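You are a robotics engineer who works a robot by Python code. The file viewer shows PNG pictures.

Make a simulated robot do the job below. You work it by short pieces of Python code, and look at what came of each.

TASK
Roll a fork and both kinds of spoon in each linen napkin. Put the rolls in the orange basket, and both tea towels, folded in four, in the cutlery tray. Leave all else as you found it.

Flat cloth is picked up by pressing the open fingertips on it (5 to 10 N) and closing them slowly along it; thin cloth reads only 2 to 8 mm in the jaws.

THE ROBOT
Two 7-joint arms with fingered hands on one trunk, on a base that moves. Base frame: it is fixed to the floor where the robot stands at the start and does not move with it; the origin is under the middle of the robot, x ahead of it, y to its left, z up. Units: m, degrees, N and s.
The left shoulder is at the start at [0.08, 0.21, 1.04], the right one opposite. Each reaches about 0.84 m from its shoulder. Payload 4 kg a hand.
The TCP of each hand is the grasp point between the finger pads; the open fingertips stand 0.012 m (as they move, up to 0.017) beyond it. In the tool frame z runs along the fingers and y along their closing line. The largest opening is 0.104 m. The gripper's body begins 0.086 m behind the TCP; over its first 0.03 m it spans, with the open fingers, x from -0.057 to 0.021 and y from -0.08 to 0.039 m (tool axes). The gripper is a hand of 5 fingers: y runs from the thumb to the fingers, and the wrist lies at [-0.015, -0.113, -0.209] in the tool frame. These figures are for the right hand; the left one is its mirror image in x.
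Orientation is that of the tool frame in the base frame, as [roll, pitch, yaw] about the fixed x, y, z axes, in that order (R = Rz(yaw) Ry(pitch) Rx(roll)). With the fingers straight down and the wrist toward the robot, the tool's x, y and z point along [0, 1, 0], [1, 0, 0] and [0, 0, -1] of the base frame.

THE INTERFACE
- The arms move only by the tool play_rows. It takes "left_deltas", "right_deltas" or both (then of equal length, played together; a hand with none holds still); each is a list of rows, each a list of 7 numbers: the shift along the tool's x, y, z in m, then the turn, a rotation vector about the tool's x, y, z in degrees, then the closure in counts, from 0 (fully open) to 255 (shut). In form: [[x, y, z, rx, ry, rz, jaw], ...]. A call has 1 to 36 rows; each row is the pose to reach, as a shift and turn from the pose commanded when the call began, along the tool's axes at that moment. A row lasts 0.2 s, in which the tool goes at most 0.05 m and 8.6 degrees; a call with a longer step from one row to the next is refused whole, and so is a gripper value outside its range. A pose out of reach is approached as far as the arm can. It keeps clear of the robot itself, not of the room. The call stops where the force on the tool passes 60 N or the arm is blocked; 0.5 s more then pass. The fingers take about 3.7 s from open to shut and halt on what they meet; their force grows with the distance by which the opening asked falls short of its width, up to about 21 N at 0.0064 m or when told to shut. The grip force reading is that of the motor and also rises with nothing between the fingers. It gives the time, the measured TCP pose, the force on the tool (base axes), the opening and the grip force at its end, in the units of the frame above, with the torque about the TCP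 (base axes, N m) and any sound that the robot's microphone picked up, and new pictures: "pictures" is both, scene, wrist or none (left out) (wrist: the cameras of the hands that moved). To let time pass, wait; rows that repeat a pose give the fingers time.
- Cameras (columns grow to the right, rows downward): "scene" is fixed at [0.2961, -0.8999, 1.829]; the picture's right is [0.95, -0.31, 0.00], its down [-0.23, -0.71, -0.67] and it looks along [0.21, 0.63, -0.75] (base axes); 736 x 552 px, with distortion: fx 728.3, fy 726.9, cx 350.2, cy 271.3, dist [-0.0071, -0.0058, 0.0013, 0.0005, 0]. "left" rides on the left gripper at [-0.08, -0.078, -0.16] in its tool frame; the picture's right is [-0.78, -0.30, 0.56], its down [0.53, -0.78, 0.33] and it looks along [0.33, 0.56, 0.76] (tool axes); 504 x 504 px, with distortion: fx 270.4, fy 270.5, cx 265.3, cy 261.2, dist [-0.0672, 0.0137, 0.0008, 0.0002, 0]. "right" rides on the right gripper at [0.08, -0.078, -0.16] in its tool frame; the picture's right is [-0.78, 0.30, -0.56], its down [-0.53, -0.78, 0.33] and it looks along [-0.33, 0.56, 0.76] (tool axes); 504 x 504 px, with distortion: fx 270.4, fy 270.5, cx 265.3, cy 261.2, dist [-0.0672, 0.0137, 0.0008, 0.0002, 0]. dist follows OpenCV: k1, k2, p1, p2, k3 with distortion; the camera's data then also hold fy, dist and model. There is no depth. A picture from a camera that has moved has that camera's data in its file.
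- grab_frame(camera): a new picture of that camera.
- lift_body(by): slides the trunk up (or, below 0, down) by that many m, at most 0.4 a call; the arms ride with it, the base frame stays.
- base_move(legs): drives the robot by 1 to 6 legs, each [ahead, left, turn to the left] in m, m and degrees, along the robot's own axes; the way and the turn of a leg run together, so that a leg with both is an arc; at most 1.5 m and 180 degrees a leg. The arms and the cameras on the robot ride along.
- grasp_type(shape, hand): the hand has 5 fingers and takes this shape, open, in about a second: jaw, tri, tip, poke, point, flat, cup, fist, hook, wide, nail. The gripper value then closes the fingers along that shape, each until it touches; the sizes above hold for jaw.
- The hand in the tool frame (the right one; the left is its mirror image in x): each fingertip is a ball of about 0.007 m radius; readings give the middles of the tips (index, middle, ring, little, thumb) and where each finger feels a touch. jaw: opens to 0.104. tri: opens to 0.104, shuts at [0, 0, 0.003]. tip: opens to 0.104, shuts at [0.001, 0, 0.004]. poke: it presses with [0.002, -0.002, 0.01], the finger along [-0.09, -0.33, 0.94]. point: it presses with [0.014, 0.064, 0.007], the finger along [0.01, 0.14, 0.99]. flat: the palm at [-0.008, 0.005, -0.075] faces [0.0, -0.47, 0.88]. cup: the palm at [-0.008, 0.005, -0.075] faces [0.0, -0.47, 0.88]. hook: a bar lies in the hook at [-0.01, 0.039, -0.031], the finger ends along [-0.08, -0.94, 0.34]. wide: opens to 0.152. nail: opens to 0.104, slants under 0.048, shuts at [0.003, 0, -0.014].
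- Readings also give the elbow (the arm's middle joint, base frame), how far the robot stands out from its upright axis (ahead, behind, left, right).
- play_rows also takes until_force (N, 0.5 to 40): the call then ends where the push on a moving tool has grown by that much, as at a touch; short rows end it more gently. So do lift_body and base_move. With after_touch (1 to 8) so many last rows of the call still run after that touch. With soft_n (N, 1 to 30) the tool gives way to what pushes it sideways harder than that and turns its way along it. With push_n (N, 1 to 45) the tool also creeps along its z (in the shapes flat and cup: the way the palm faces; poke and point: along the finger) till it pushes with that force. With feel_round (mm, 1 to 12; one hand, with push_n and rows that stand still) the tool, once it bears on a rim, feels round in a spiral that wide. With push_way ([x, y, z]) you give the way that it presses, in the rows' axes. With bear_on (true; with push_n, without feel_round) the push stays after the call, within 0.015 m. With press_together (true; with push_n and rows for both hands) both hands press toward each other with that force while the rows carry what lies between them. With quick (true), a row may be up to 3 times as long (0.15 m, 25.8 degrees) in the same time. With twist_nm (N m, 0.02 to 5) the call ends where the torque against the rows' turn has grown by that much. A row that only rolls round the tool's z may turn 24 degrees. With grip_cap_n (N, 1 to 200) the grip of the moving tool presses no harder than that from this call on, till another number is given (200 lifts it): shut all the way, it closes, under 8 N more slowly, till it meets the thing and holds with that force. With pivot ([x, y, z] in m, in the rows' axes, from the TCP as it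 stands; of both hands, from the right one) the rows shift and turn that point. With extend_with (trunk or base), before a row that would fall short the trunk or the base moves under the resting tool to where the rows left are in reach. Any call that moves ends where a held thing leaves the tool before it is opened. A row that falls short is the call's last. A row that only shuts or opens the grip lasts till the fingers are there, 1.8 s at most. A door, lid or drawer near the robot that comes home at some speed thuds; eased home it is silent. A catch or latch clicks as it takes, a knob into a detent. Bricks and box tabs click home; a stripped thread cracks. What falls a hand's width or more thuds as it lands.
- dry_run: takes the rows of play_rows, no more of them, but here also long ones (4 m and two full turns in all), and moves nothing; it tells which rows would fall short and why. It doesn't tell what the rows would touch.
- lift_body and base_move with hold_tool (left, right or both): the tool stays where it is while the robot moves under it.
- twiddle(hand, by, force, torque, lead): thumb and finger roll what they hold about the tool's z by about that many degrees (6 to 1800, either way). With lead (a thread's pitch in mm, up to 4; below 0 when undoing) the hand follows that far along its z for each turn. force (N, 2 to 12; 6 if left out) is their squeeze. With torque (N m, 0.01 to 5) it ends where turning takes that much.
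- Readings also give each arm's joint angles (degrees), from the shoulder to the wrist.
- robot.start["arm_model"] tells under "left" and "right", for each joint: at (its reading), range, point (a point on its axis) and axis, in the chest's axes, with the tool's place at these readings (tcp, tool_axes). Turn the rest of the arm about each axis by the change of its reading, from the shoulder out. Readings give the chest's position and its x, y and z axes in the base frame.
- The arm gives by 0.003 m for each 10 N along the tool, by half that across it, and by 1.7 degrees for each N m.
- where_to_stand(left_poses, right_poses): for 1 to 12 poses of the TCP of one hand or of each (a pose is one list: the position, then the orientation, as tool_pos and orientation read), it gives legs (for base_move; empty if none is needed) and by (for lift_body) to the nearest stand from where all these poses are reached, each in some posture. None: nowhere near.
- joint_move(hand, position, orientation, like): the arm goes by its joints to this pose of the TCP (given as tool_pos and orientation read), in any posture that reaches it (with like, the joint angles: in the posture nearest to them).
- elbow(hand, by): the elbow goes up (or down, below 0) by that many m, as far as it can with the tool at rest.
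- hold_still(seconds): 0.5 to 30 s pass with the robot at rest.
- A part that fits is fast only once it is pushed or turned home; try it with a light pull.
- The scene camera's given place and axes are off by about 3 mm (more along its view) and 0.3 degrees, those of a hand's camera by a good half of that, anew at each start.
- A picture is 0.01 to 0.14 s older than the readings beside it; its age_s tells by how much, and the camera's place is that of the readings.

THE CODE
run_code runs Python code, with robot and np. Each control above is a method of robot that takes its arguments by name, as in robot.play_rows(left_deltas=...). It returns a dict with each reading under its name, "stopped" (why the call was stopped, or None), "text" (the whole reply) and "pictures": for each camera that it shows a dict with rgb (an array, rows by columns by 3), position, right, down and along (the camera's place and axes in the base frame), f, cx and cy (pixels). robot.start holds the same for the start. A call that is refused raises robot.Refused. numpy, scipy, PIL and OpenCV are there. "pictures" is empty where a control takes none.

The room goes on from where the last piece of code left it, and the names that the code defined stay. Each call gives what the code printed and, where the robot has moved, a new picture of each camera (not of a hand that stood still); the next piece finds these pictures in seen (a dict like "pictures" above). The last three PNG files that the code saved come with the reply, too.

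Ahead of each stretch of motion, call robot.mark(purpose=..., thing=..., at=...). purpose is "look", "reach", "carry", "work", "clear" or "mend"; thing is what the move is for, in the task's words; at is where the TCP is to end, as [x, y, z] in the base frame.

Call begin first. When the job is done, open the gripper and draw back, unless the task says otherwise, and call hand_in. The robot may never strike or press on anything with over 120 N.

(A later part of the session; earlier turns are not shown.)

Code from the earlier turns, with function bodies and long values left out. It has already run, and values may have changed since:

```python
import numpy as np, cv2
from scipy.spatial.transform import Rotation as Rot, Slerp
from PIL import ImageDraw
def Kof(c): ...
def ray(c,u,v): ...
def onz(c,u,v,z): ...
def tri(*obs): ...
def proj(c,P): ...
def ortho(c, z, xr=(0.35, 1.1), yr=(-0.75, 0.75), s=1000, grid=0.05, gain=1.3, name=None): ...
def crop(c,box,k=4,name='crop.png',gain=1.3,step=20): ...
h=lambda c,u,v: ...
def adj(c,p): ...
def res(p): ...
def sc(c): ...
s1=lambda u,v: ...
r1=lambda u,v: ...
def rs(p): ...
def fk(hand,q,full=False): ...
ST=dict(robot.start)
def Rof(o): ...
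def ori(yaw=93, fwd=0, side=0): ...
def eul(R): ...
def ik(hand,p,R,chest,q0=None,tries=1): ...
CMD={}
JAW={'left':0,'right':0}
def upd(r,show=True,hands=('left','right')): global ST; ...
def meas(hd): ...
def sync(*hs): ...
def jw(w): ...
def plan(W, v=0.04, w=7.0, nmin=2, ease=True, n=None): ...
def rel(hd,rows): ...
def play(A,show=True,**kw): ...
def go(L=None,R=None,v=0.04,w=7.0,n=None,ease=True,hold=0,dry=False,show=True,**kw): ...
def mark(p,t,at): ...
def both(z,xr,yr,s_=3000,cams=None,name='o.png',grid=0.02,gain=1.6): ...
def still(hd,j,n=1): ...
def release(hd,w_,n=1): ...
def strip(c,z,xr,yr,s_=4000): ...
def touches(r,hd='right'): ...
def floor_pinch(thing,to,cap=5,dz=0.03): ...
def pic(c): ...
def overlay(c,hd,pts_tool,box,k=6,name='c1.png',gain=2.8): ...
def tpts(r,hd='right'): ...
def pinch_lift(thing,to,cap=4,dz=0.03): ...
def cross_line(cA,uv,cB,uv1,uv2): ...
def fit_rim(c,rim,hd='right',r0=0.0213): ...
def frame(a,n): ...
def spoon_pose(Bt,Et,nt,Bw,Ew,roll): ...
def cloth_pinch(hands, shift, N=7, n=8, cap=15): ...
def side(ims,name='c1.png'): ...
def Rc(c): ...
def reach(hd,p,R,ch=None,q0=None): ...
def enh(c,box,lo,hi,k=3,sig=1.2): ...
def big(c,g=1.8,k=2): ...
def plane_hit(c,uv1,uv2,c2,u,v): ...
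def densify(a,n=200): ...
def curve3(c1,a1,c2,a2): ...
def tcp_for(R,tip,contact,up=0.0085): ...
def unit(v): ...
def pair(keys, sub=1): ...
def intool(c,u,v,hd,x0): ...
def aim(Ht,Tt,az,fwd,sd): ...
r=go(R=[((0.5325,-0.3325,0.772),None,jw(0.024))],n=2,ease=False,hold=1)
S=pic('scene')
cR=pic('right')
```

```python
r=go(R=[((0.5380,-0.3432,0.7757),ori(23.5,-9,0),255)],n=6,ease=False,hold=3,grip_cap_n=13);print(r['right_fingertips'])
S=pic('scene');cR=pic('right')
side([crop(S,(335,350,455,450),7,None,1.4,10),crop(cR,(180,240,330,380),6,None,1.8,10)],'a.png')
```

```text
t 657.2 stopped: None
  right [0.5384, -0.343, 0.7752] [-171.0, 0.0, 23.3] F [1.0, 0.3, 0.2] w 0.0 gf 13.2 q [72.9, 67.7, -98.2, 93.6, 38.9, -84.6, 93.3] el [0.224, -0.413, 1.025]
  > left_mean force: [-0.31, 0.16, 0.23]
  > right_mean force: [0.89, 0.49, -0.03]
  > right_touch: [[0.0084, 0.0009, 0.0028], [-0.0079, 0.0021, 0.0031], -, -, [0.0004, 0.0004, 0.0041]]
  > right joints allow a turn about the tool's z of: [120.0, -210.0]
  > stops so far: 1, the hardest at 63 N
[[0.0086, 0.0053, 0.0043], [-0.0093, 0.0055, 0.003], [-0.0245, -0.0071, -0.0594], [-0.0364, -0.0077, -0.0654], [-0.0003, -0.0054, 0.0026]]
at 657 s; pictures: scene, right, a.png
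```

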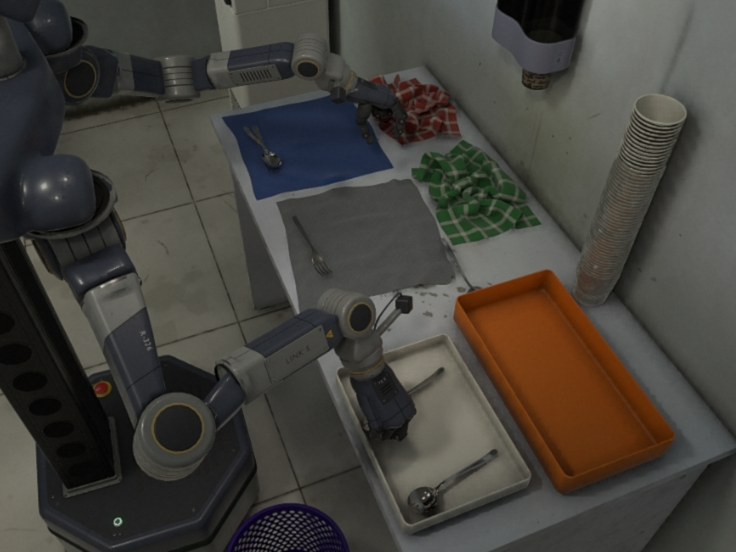

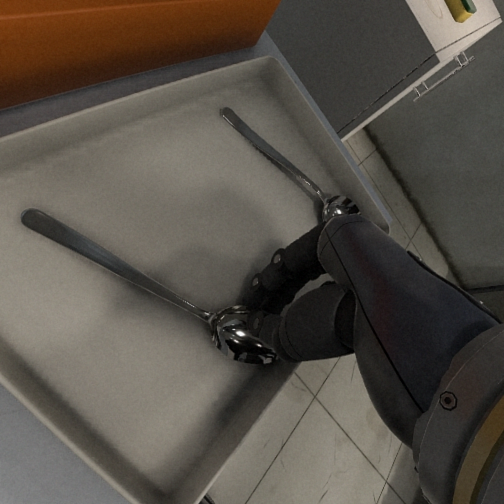

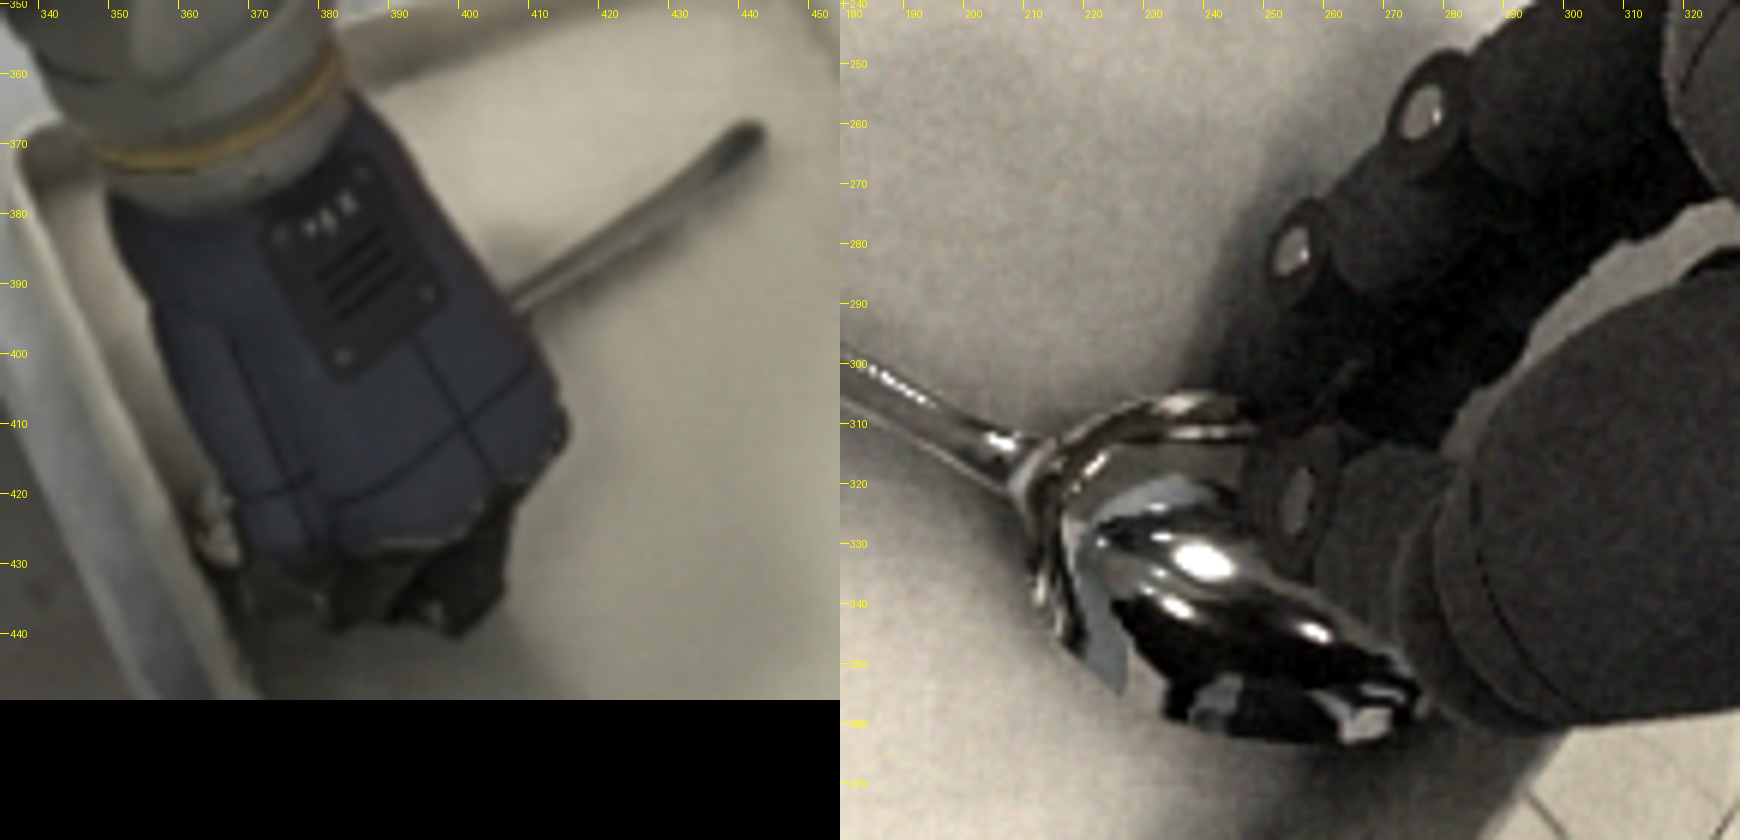

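```python
mark('carry','oval spoon',(0.55,0.02,0.785))
r=go(R=[((0.543,-0.341,0.79),None,255),((0.552,-0.33,0.826),None,255)],v=0.009,grip_cap_n=14);print(r['right_fingertips'])
S=pic('scene');cR=pic('right')
side([crop(S,(335,310,475,430),6,None,1.4,10),crop(cR,(0,180,330,380),3,None,1.8,20)],'a.png')
both(0.757,(0.44,0.66),(-0.14,0.28),3000,[S],'o.png')
```

```text
t 659.3 stopped: None
  right [0.5523, -0.3297, 0.8258] [-171.0, 0.0, 23.3] F [0.2, -1.1, -2.5] w 0.0002 gf 13.7 q [68.9, 72.5, -91.8, 95.4, 44.3, -91.5, 93.3] el [0.245, -0.415, 1.046]
  > right_touch: [[0.0068, 0.0011, 0.0033], [-0.0088, 0.0018, 0.0035], -, -, [0.0006, -0.0006, 0.0029]]
  > right joints allow a turn about the tool's z of: [110.0, -220.0]
  > stops so far: 1, the hardest at 63 N
[[0.008, 0.0063, 0.005], [-0.0101, 0.0055, 0.0022], [-0.0253, -0.004, -0.0648], [-0.0368, -0.0042, -0.0705], [-0.0003, -0.0054, 0.0026]]
at 659 s; pictures: scene, right, a.png, o.png
```

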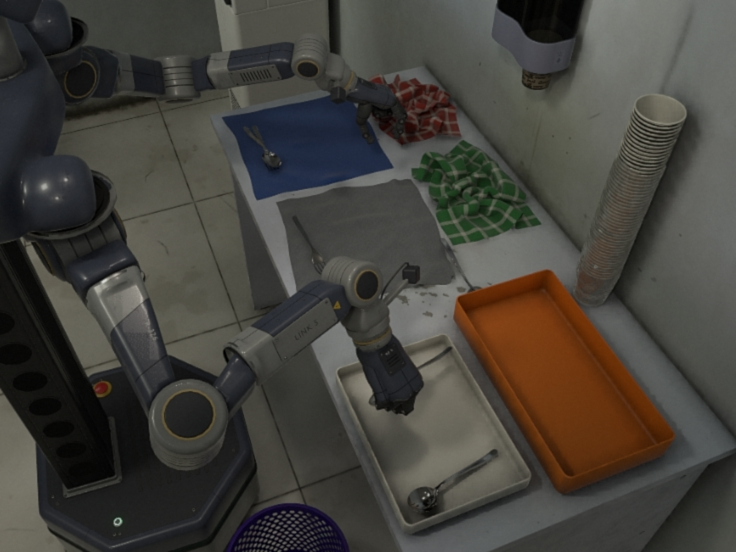

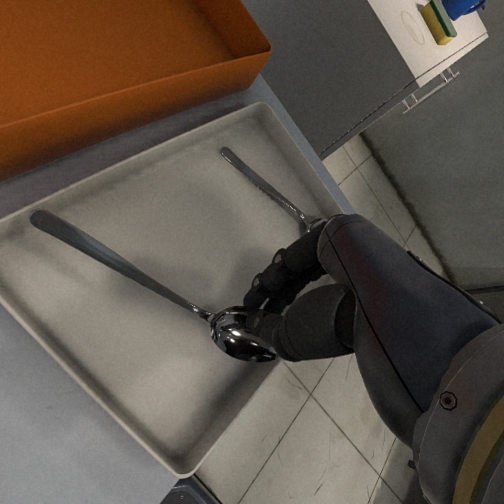

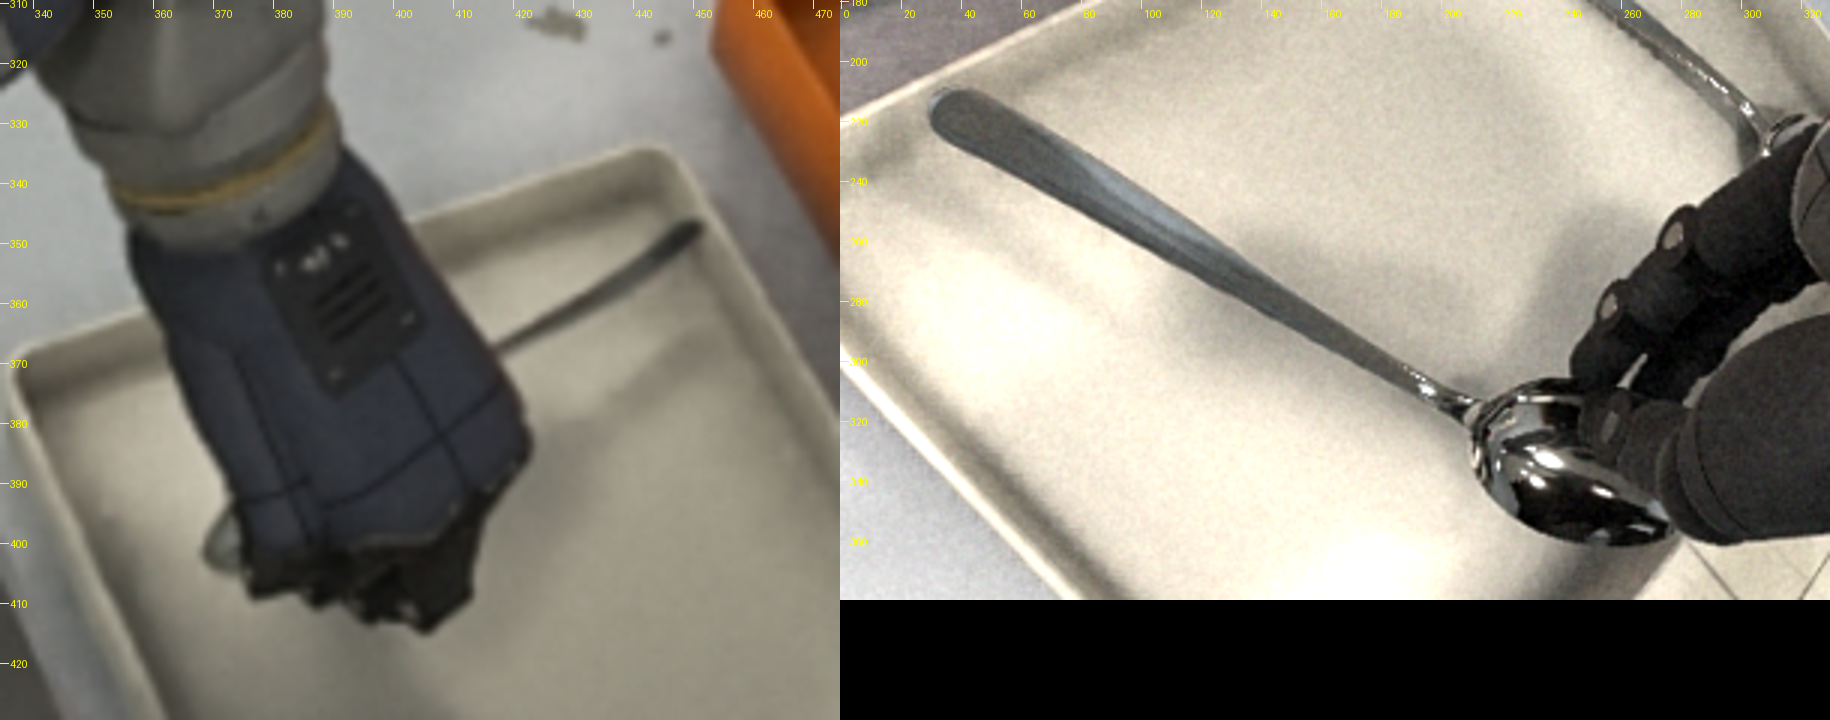

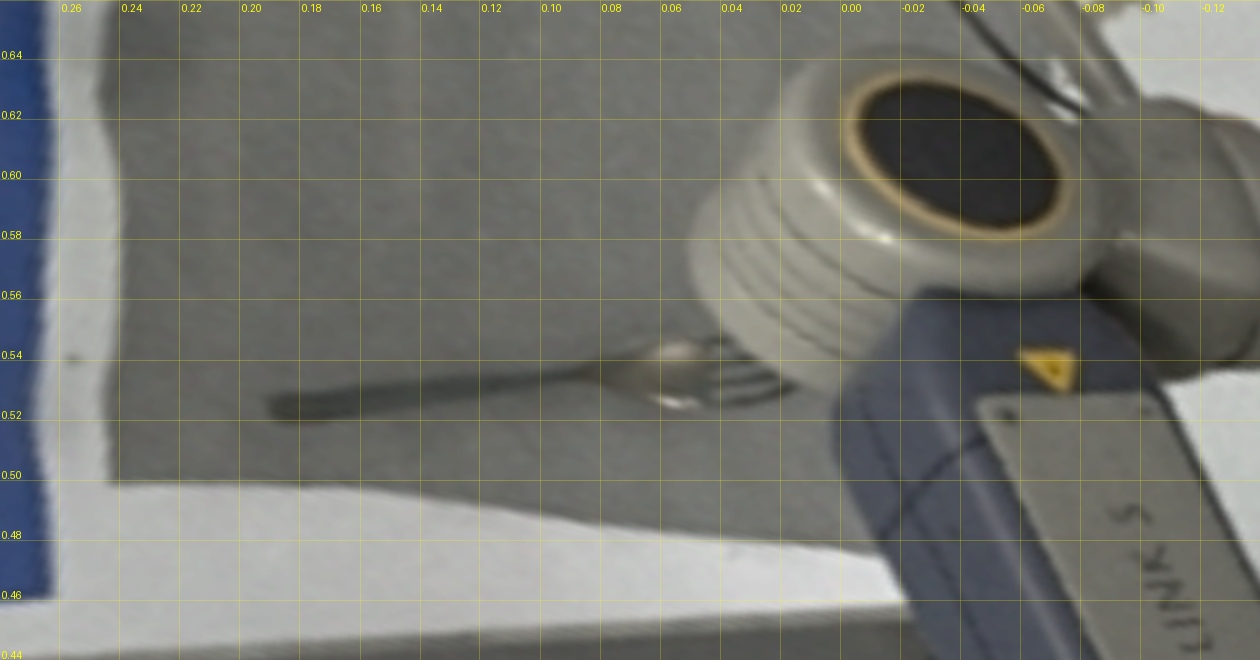

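```python
p,R_=meas('right')
E,e=tri((S,451.5,347),(cR,30,214));Et=R_.inv().apply(E-p);print(E,e,Et)
Bt=np.array([0.001,-0.0155,0.012]);print(np.linalg.norm(Et-Bt),proj(cR,p+R_.apply(Bt)))
pp,RR=spoon_pose(Bt,Et,[0,-0.66,-0.75],[0.540,0.028,0.7725],[0.550,0.185,0.762],16)
print(pp,eul(RR),reach('right',pp,RR))
Rm=Slerp([0,1],Rot.concatenate([CMD['right'][1],RR]))
mark('carry','oval spoon',pp)
r=go(R=[((0.555,-0.26,0.832),Rm(0.2),255),((0.556,-0.10,0.825),Rm(0.7),255),(pp+[0,-0.008,0.025],RR,255),(pp+[0,0,0.006],RR,255)],v=0.03,w=6)
S=pic('scene');cR=pic('right')
both(0.765,(0.44,0.66),(-0.10,0.28),3000,[cR],'o.png')
```

```text
[ 0.6877 -0.2544  0.8001] [0.0011, 0.0011] [ 0.15414222 -0.0113897   0.0278243 ]
0.1540124723518606 [[241.45344074 331.53997248]]
[0.55898811 0.02524589 0.77663722] [-154.55950026   -2.16582342   85.20483571] ([23, 69, -91, 82, 60, -79, 66], np.float64(0.0), 36, [0.41, -0.27, 1.03])
t 663.2 stopped: None
  right [0.5603, 0.0263, 0.7822] [-154.5, -2.2, 84.8] F [1.6, -0.2, 0.3] w 0.0002 gf 14.1 q [22.7, 68.7, -89.9, 82.5, 59.0, -80.7, 66.8] el [0.411, -0.267, 1.027]
  > right_touch: [[0.0071, 0.0021, 0.0033], [-0.009, 0.0011, 0.0027], -, -, [-0.0005, -0.0002, 0.0032]]
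  > right joints allow a turn about the tool's z of: [90.0, -130.0]
  > stops so far: 1, the hardest at 63 N
at 663 s; pictures: scene, right, o.png
```

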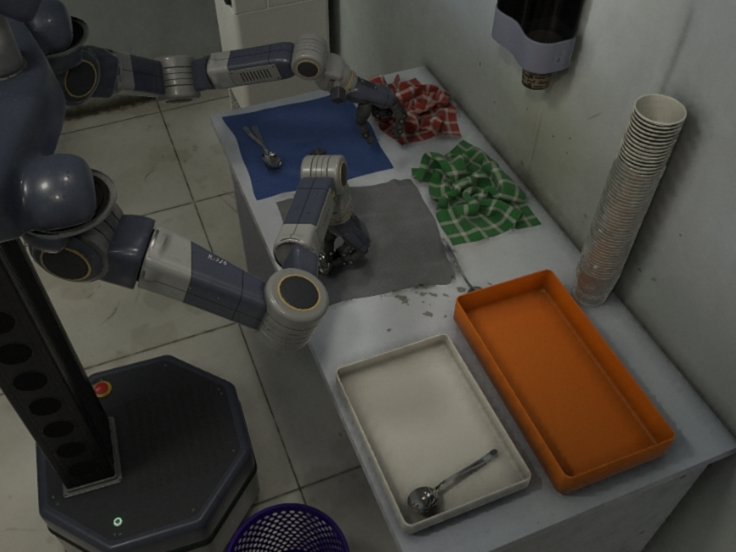

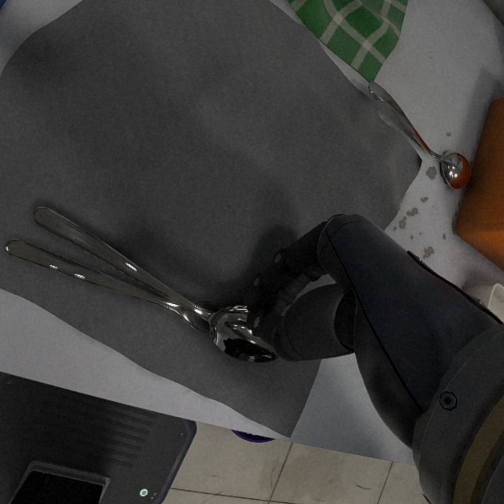

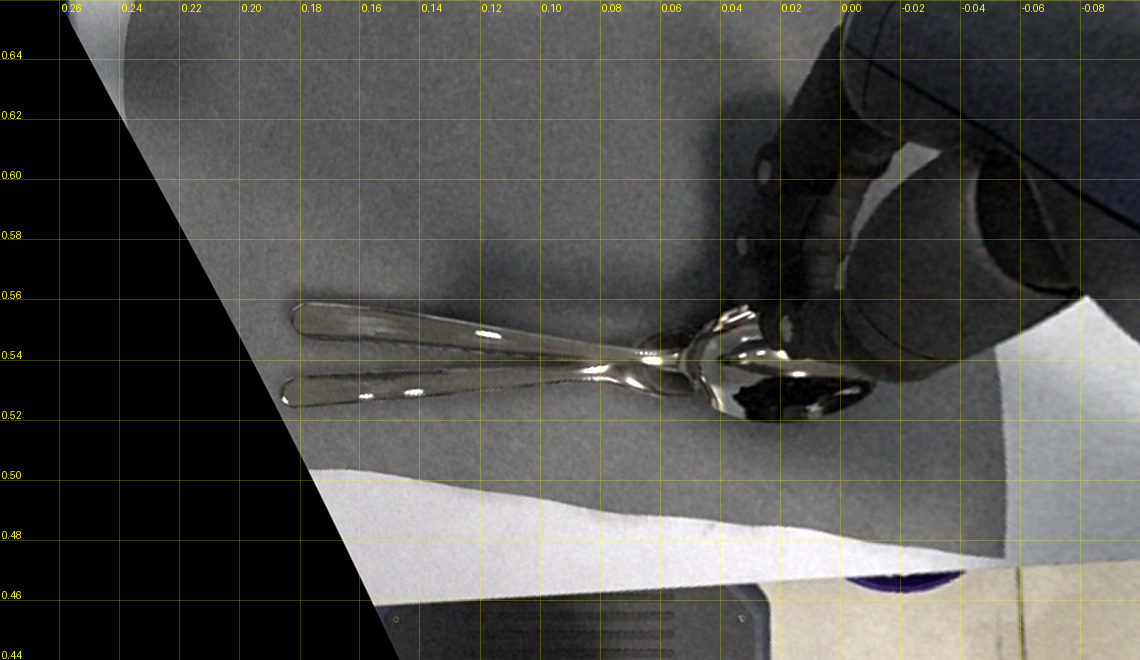

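```python
r=go(R=[(pp+[0,0.003,-0.001],RR,255)],n=3,until_force=6)
mark('clear','oval spoon',(0.565,0.02,0.81))
r=go(R=[(CMD['right'][0]+[0.002,0,0.002],None,jw(0.014))],n=3,ease=False,show=False)
p=CMD['right'][0]
mark('reach','round spoon',(0.778,-0.128,0.765))
r=go(R=[(p+[0.004,0,0.03],None,jw(0.018)),((0.68,-0.05,0.835),ori(85,-5,-6),jw(0.024)),((0.772,-0.12,0.825),ori(85,5,-12),jw(0.026))],v=0.035)
S=pic('scene');cR=pic('right');cL=pic('left')
both(0.763,(0.72,0.86),(-0.20,0.04),4000,[cR,S],'o.png',gain=1.8,grid=0.01)
crop(S,(260,190,360,310),7,'a.png',1.7,10)
```

```text
t 664.3 stopped: None
  right [0.5604, 0.0287, 0.7749] [-154.4, -2.1, 84.8] F [0.9, 0.4, 1.1] w 0.0002 gf 14.1 q [22.2, 67.9, -90.2, 81.7, 58.3, -80.0, 66.8] el [0.41, -0.264, 1.023]
  > right_touch: [[0.0072, 0.0016, 0.0028], [-0.0093, 0.0012, 0.003], -, -, [0.0005, -0.0006, 0.0023]]
  > right joints allow a turn about the tool's z of: [90.0, -130.0]
  > stops so far: 1, the hardest at 63 N
t 668.8 stopped: None
  right [0.7732, -0.1207, 0.8241] [175.2, 12.1, 84.0] F [-1.1, 0.5, -1.0] w 0.0253 gf 0.0 q [23.8, 77.1, -93.9, 60.2, 39.3, -60.5, 53.7] el [0.42, -0.277, 1.071]
  > right joints allow a turn about the tool's z of: [70.0, -80.0]
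  > stops so far: 1, the hardest at 63 N
at 669 s; pictures: scene, right, o.png, a.png
```

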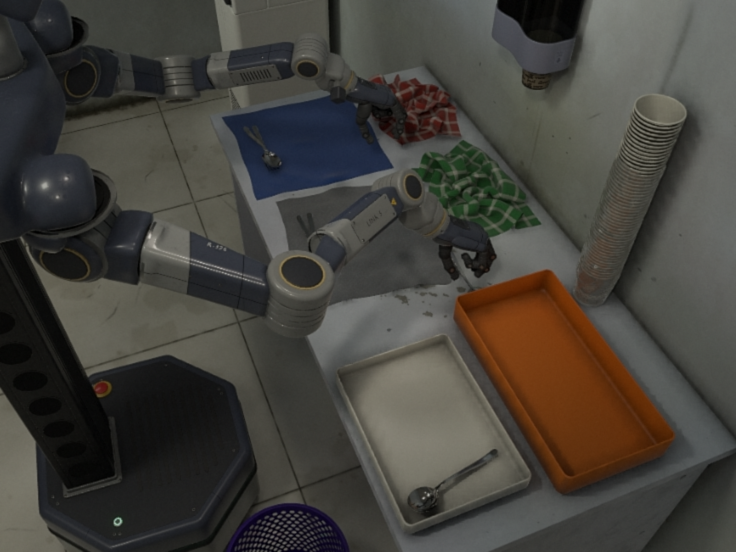

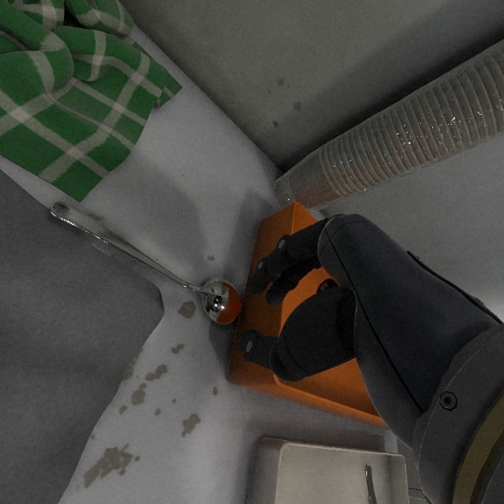

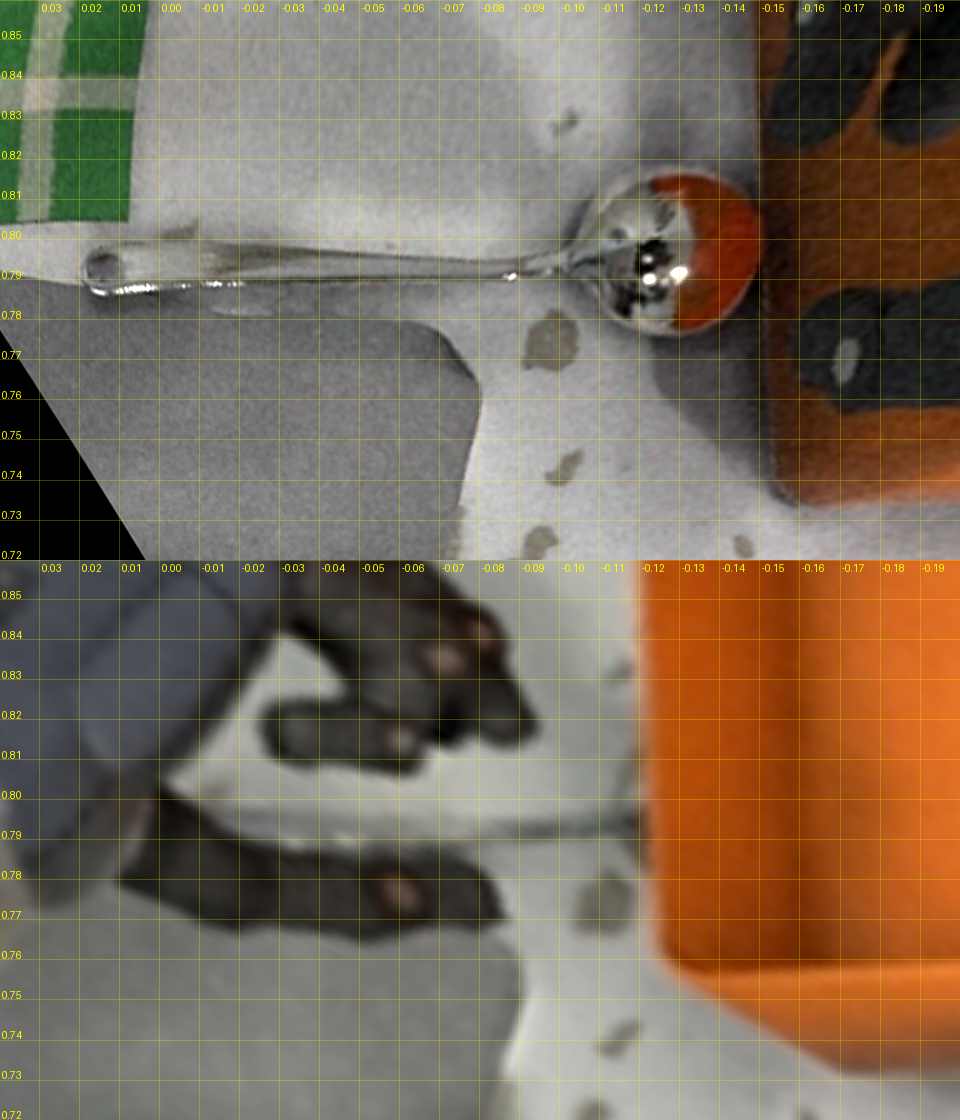

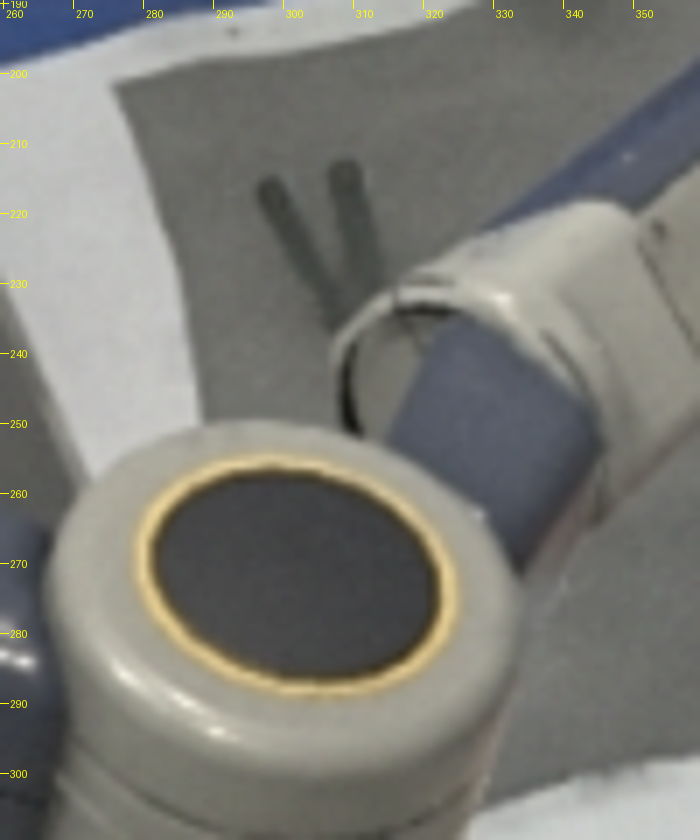

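```python
mark('reach','round spoon',(0.804,-0.124,0.766))
Rg=ori(91,5,-11)
r=go(R=[((0.800,-0.121,0.795),Rg,jw(0.026)),((0.8062,-0.124,0.777),Rg,jw(0.026))],v=0.02,show=False)
r=go(R=[((0.8055,-0.124,0.771),Rg,None),((0.8035,-0.124,0.7665),Rg,None)],v=0.005,until_force=5)
print(r['right_fingertips'])
cR=pic('right');I1=crop(cR,(180,240,330,380),6,None,1.8,10)
if not r['stopped'] or 1:
    p=CMD['right'][0]
    r=go(R=[(p+[-0.0065,0,0.0003],None,jw(0.013))],n=4,ease=False);print(r['right_fingertips'])
cR=pic('right')
side([I1,crop(cR,(180,240,330,380),6,None,1.8,10)],'a.png')
```

```text
t 671.8 stopped: None
  right [0.8055, -0.1241, 0.7681] [174.9, 11.1, 89.9] F [1.5, -0.3, 3.5] w 0.0271 gf 0.1 q [19.2, 71.9, -94.3, 44.8, 41.6, -45.1, 44.1] el [0.424, -0.253, 1.045]
  > right_touch: [[0.008, 0.0155, 0.008], [-0.0047, 0.0201, 0.0122], -, -, [0.0004, -0.0178, 0.0061]]
  > right joints allow a turn about the tool's z of: [50.0, -50.0]
  > stops so far: 1, the hardest at 63 N
[[0.009, 0.0205, 0.0036], [-0.0084, 0.0215, 0.0034], [-0.0245, -0.007, -0.0555], [-0.0361, -0.0078, -0.0624], [-0.0003, -0.021, 0.0028]]
t 672.9 stopped: None
  right [0.7991, -0.1244, 0.7686] [174.7, 11.0, 89.9] F [3.2, 1.3, 4.0] w 0.026 gf 5.2 q [20.8, 71.7, -94.6, 47.6, 40.2, -45.9, 45.7] el [0.42, -0.26, 1.045]
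  > right_touch: [[0.0068, 0.0155, 0.0075], [-0.0036, 0.0195, 0.0124], -, -, [-0.0006, -0.0147, 0.0064]]
  > right joints allow a turn about the tool's z of: [60.0, -60.0]
  > stops so far: 1, the hardest at 63 N
[[0.0081, 0.0192, 0.0037], [-0.0089, 0.0216, 0.004], [-0.0248, -0.0069, -0.0588], [-0.0359, -0.0068, -0.0648], [-0.0003, -0.0188, 0.0029]]
at 673 s; pictures: scene, right, a.png
```

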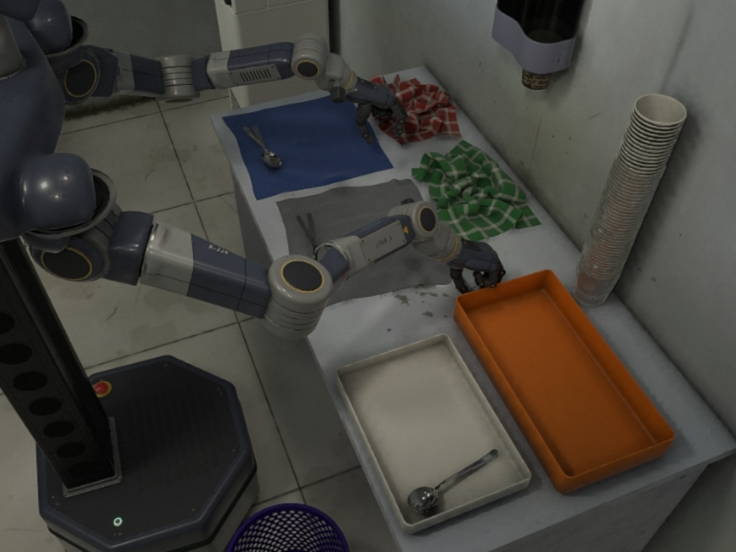

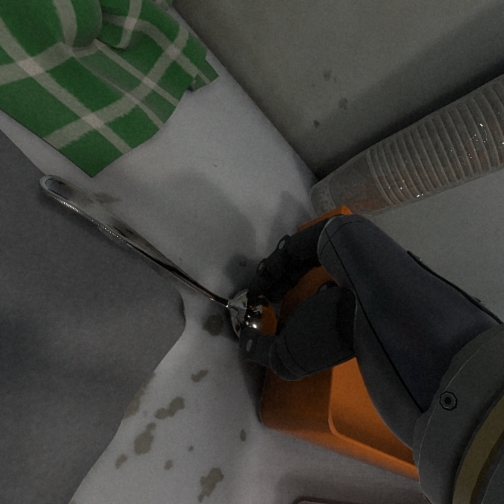

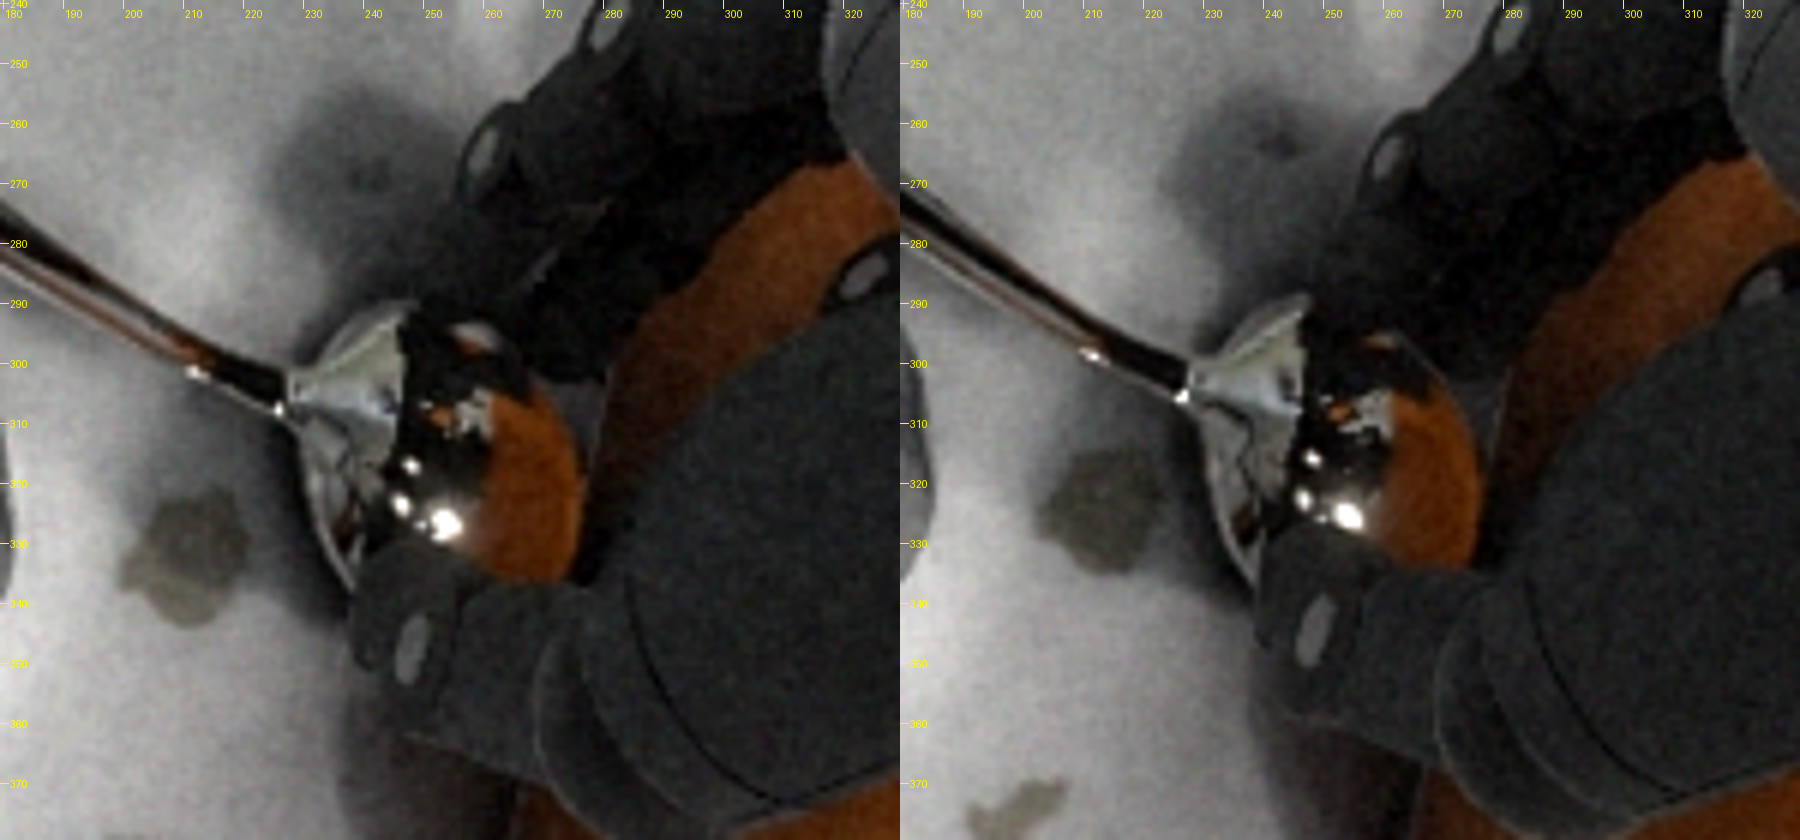

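```python
cR=pic('right')
p,R_=meas('right')
I=crop(cR,(205,265,305,365),10,None,2.2,10);d=ImageDraw.Draw(I)
def dot(q,col):
    u,v=proj(cR,p+R_.apply(q))[0];x=(u-205+.5)*10;y=(v-265+.5)*10;d.ellipse([x-5,y-5,x+5,y+5],fill=col)
for q in ST['right_fingertips']:dot(q,(0,255,0))
for q in tpts(ST):
    if q:dot(q,(255,0,0))
I.save('a.png')
for uv in [(229,305),(246,289),(277,320),(238,338),(275,337),(253,319)]:
    print(uv,[onz(cR,*uv,z).round(4)[:2].tolist() for z in (0.757,0.762,0.767)])
print([ (p+R_.apply(q)).round(4) for q in ST['right_fingertips']])
```

```text
(229, 305) [[0.7948, -0.106], [0.7918, -0.103], [0.7888, -0.0999]]
(246, 289) [[0.815, -0.1151], [0.8113, -0.1117], [0.8075, -0.1083]]
(277, 320) [[0.8102, -0.1542], [0.8066, -0.1495], [0.8031, -0.1448]]
(238, 338) [[0.7779, -0.1224], [0.7754, -0.1188], [0.773, -0.1152]]
(275, 337) [[0.7961, -0.1565], [0.793, -0.1517], [0.7899, -0.147]]
(253, 319) [[0.7974, -0.1301], [0.7942, -0.1262], [0.7911, -0.1223]]
[array([ 0.8186, -0.1168,  0.7652]), array([ 0.821 , -0.1336,  0.7683]), array([ 0.7868, -0.1377,  0.8302]), array([ 0.7863, -0.1474,  0.8382]), array([ 0.7806, -0.1255,  0.7641])]
at 673 s; pictures: a.png
```

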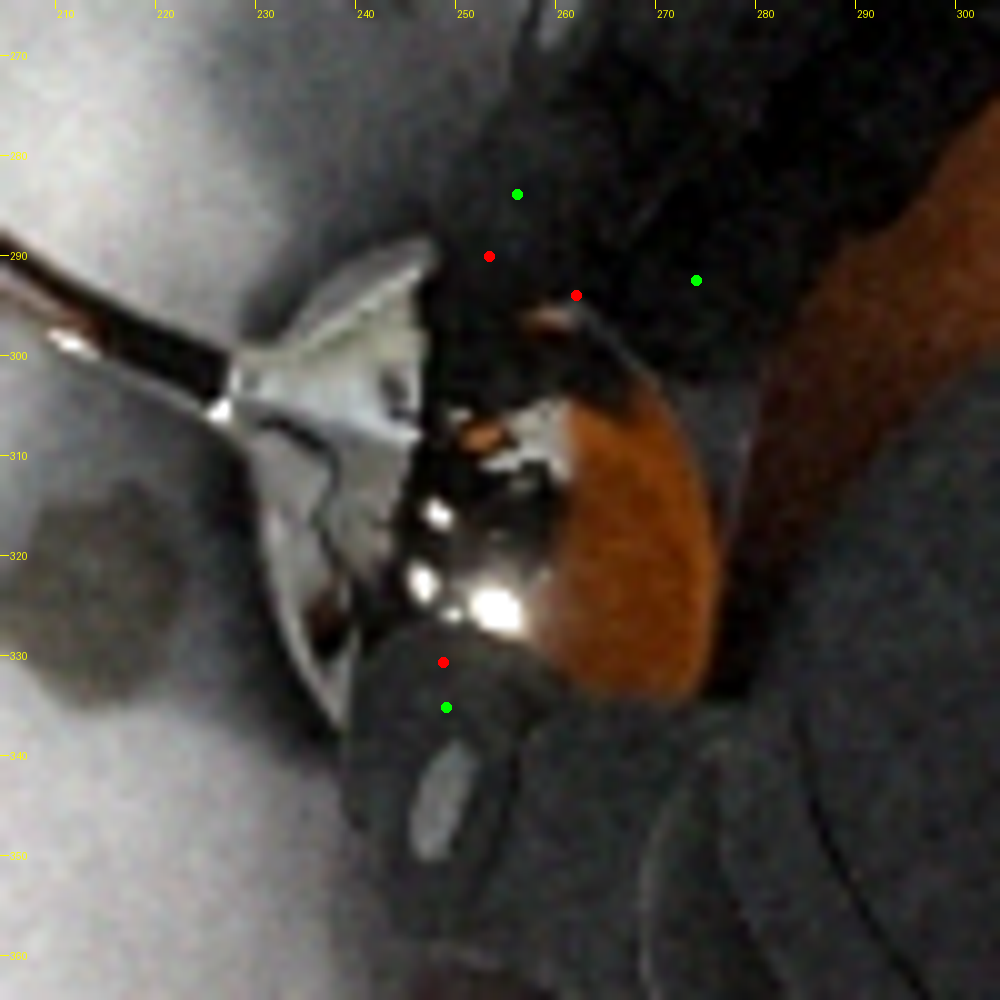

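```python
mark('mend','round spoon',(0.799,-0.129,0.762))
sync('right');p=CMD['right'][0]
r=go(R=[(p+[0,-0.001,0.003],ori(91,3,-8),jw(0.04)),((0.7995,-0.1285,0.766),ori(91,0,-5),jw(0.052))],n=6,show=False)
r=play(still('right',JAW['right'],5),push_n=3);print(r['right_fingertips'])
cR=pic('right');I1=crop(cR,(180,240,330,380),6,None,1.8,10)
r=play(still('right',255,4),push_n=3,grip_cap_n=11);print(r['right_fingertips'])
cR=pic('right')
side([I1,crop(cR,(180,240,330,380),6,None,1.8,10)],'a.png')
```

```text
t 675.7 stopped: None
  right [0.7987, -0.1277, 0.7676] [-179.8, 5.2, 91.1] F [-0.4, 1.5, 2.8] w 0.0513 gf 0.0 q [20.5, 71.8, -89.5, 42.0, 53.2, -45.7, 32.3] el [0.42, -0.259, 1.043]
  > left_mean force: [-0.57, 1.21, 1.18]
  > right_mean force: [-1.35, 1.74, 4.38]
  > right_touch: [-, -, [-0.0372, 0.0249, -0.0349], [-0.0396, 0.0064, -0.0394], -]
  > right joints allow a turn about the tool's z of: [50.0, -40.0]
  > stops so far: 1, the hardest at 63 N
[[0.0094, 0.0327, 0.0039], [-0.0093, 0.0327, 0.0048], [-0.0246, -0.0069, -0.0549], [-0.0356, -0.008, -0.0609], [-0.0008, -0.0339, 0.0022]]
t 677.8 stopped: None
  right [0.7987, -0.1282, 0.7691] [-179.8, 4.9, 91.0] F [0.4, 0.8, 3.6] w 0.0275 gf 4.8 q [20.6, 71.9, -89.3, 42.0, 53.6, -45.8, 32.0] el [0.42, -0.259, 1.044]
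  > left_mean force: [-0.57, 1.23, 1.21]
  > right_mean force: [0.64, 0.75, 4.2]
  > right_touch: [[0.0069, 0.0136, 0.0076], [-0.0041, 0.0159, 0.0104], [-0.0361, 0.0219, -0.0354], -, [0.0001, -0.0181, 0.0074]]
  > right joints allow a turn about the tool's z of: [50.0, -50.0]
  > stops so far: 1, the hardest at 63 N
[[0.0082, 0.0175, 0.0035], [-0.0081, 0.0178, 0.0026], [-0.025, -0.0063, -0.0599], [-0.0371, -0.0063, -0.0653], [0.0001, -0.0221, 0.0017]]
at 678 s; pictures: scene, right, a.png
```

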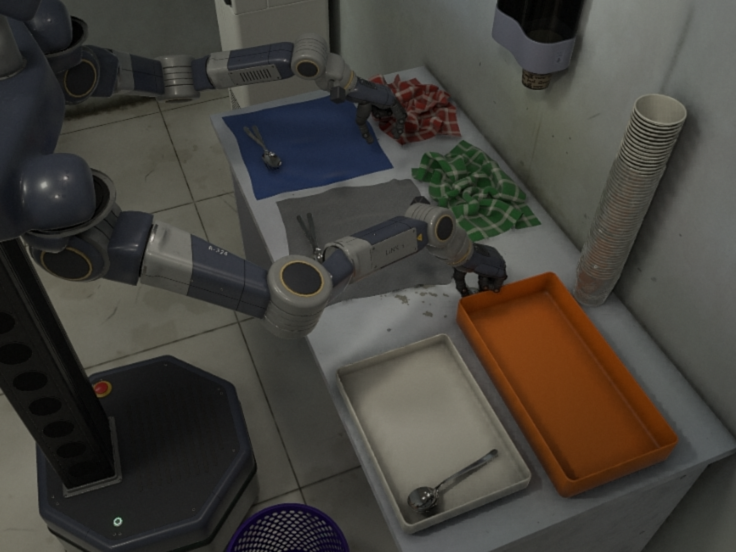

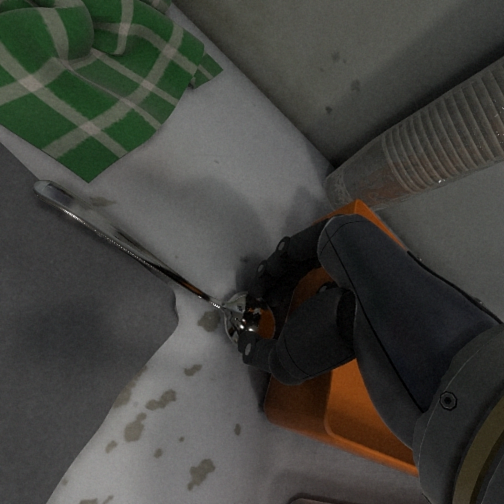

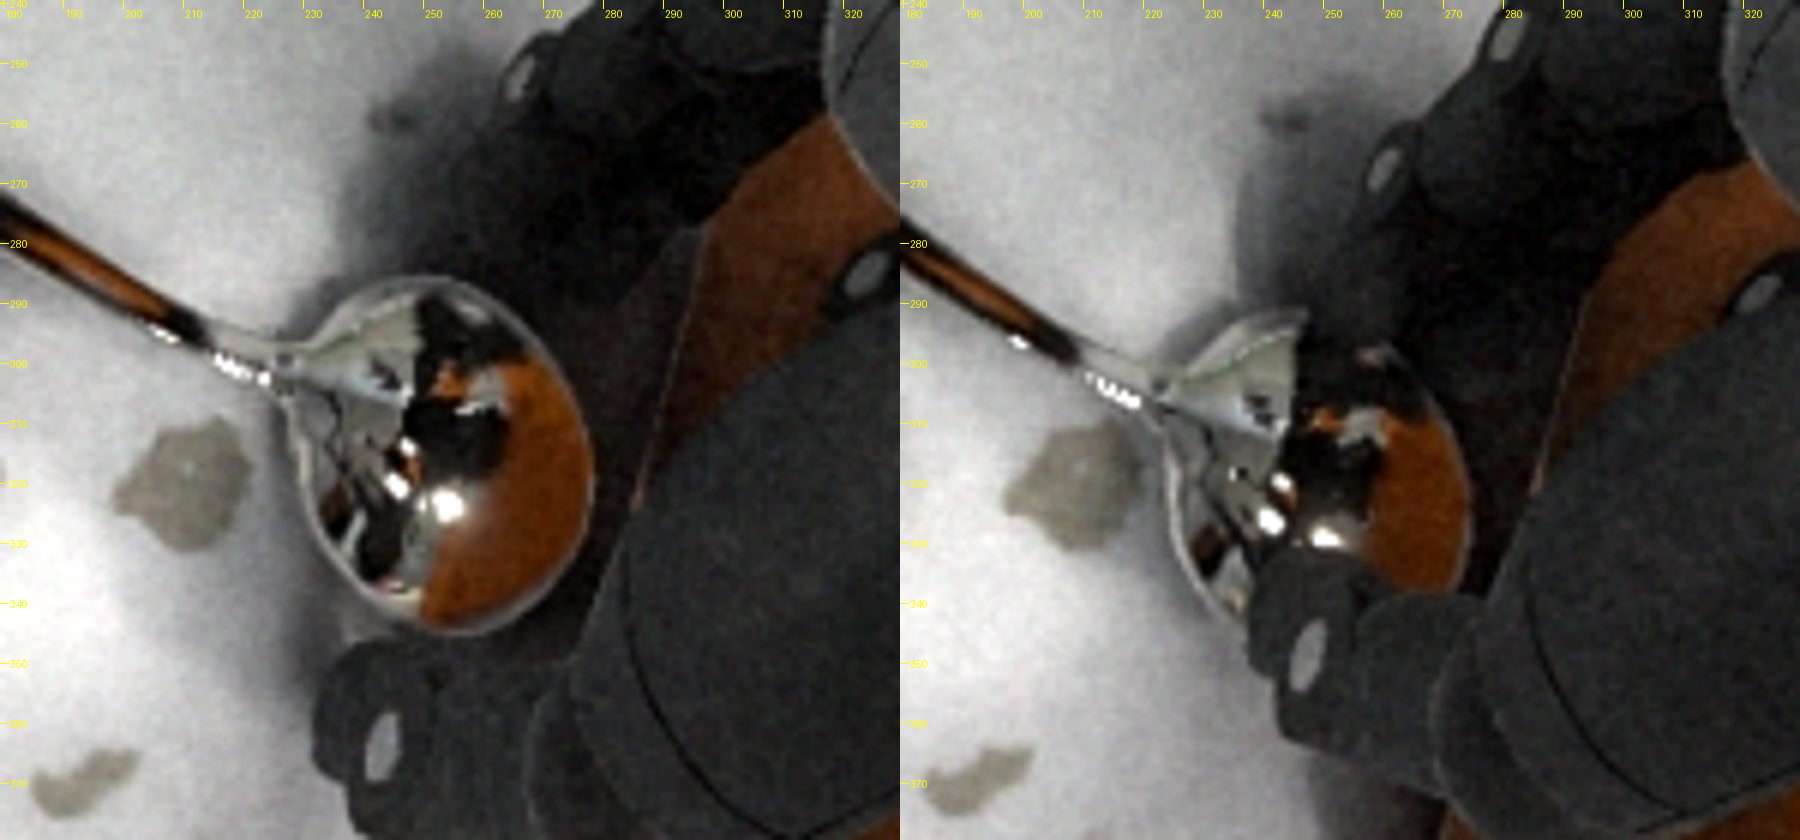

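```python
sync('right');p=CMD['right'][0]
mark('mend','round spoon',(0.801,-0.106,0.767))
r=go(R=[(p+[0.001,0.008,-0.0012],ori(91,0,-7),255),(p+[0.002,0.022,-0.0015],ori(91,0,-7),255)],v=0.006)
print(r['right_fingertips'])
S=pic('scene');cR=pic('right')
both(0.755,(0.72,0.86),(-0.20,0.08),4000,[cR],'o.png',gain=1.8,grid=0.01)
```

```text
t 679.2 stopped: None
  right [0.801, -0.1091, 0.769] [-179.7, 7.3, 90.7] F [-0.2, -2.7, 5.3] w 0.0271 gf 5.2 q [16.6, 72.2, -89.7, 40.2, 50.8, -47.6, 35.3] el [0.429, -0.241, 1.046]
  > right_touch: [[0.0065, 0.012, 0.0077], [-0.0046, 0.0149, 0.0108], -, -, [0.0001, -0.018, 0.007]]
  > right joints allow a turn about the tool's z of: [50.0, -40.0]
  > stops so far: 1, the hardest at 63 N
[[0.0085, 0.0162, 0.0031], [-0.0095, 0.0175, 0.0028], [-0.025, -0.0063, -0.0599], [-0.0371, -0.0063, -0.0653], [-0.0012, -0.0221, 0.0022]]
at 679 s; pictures: scene, right, o.png
```

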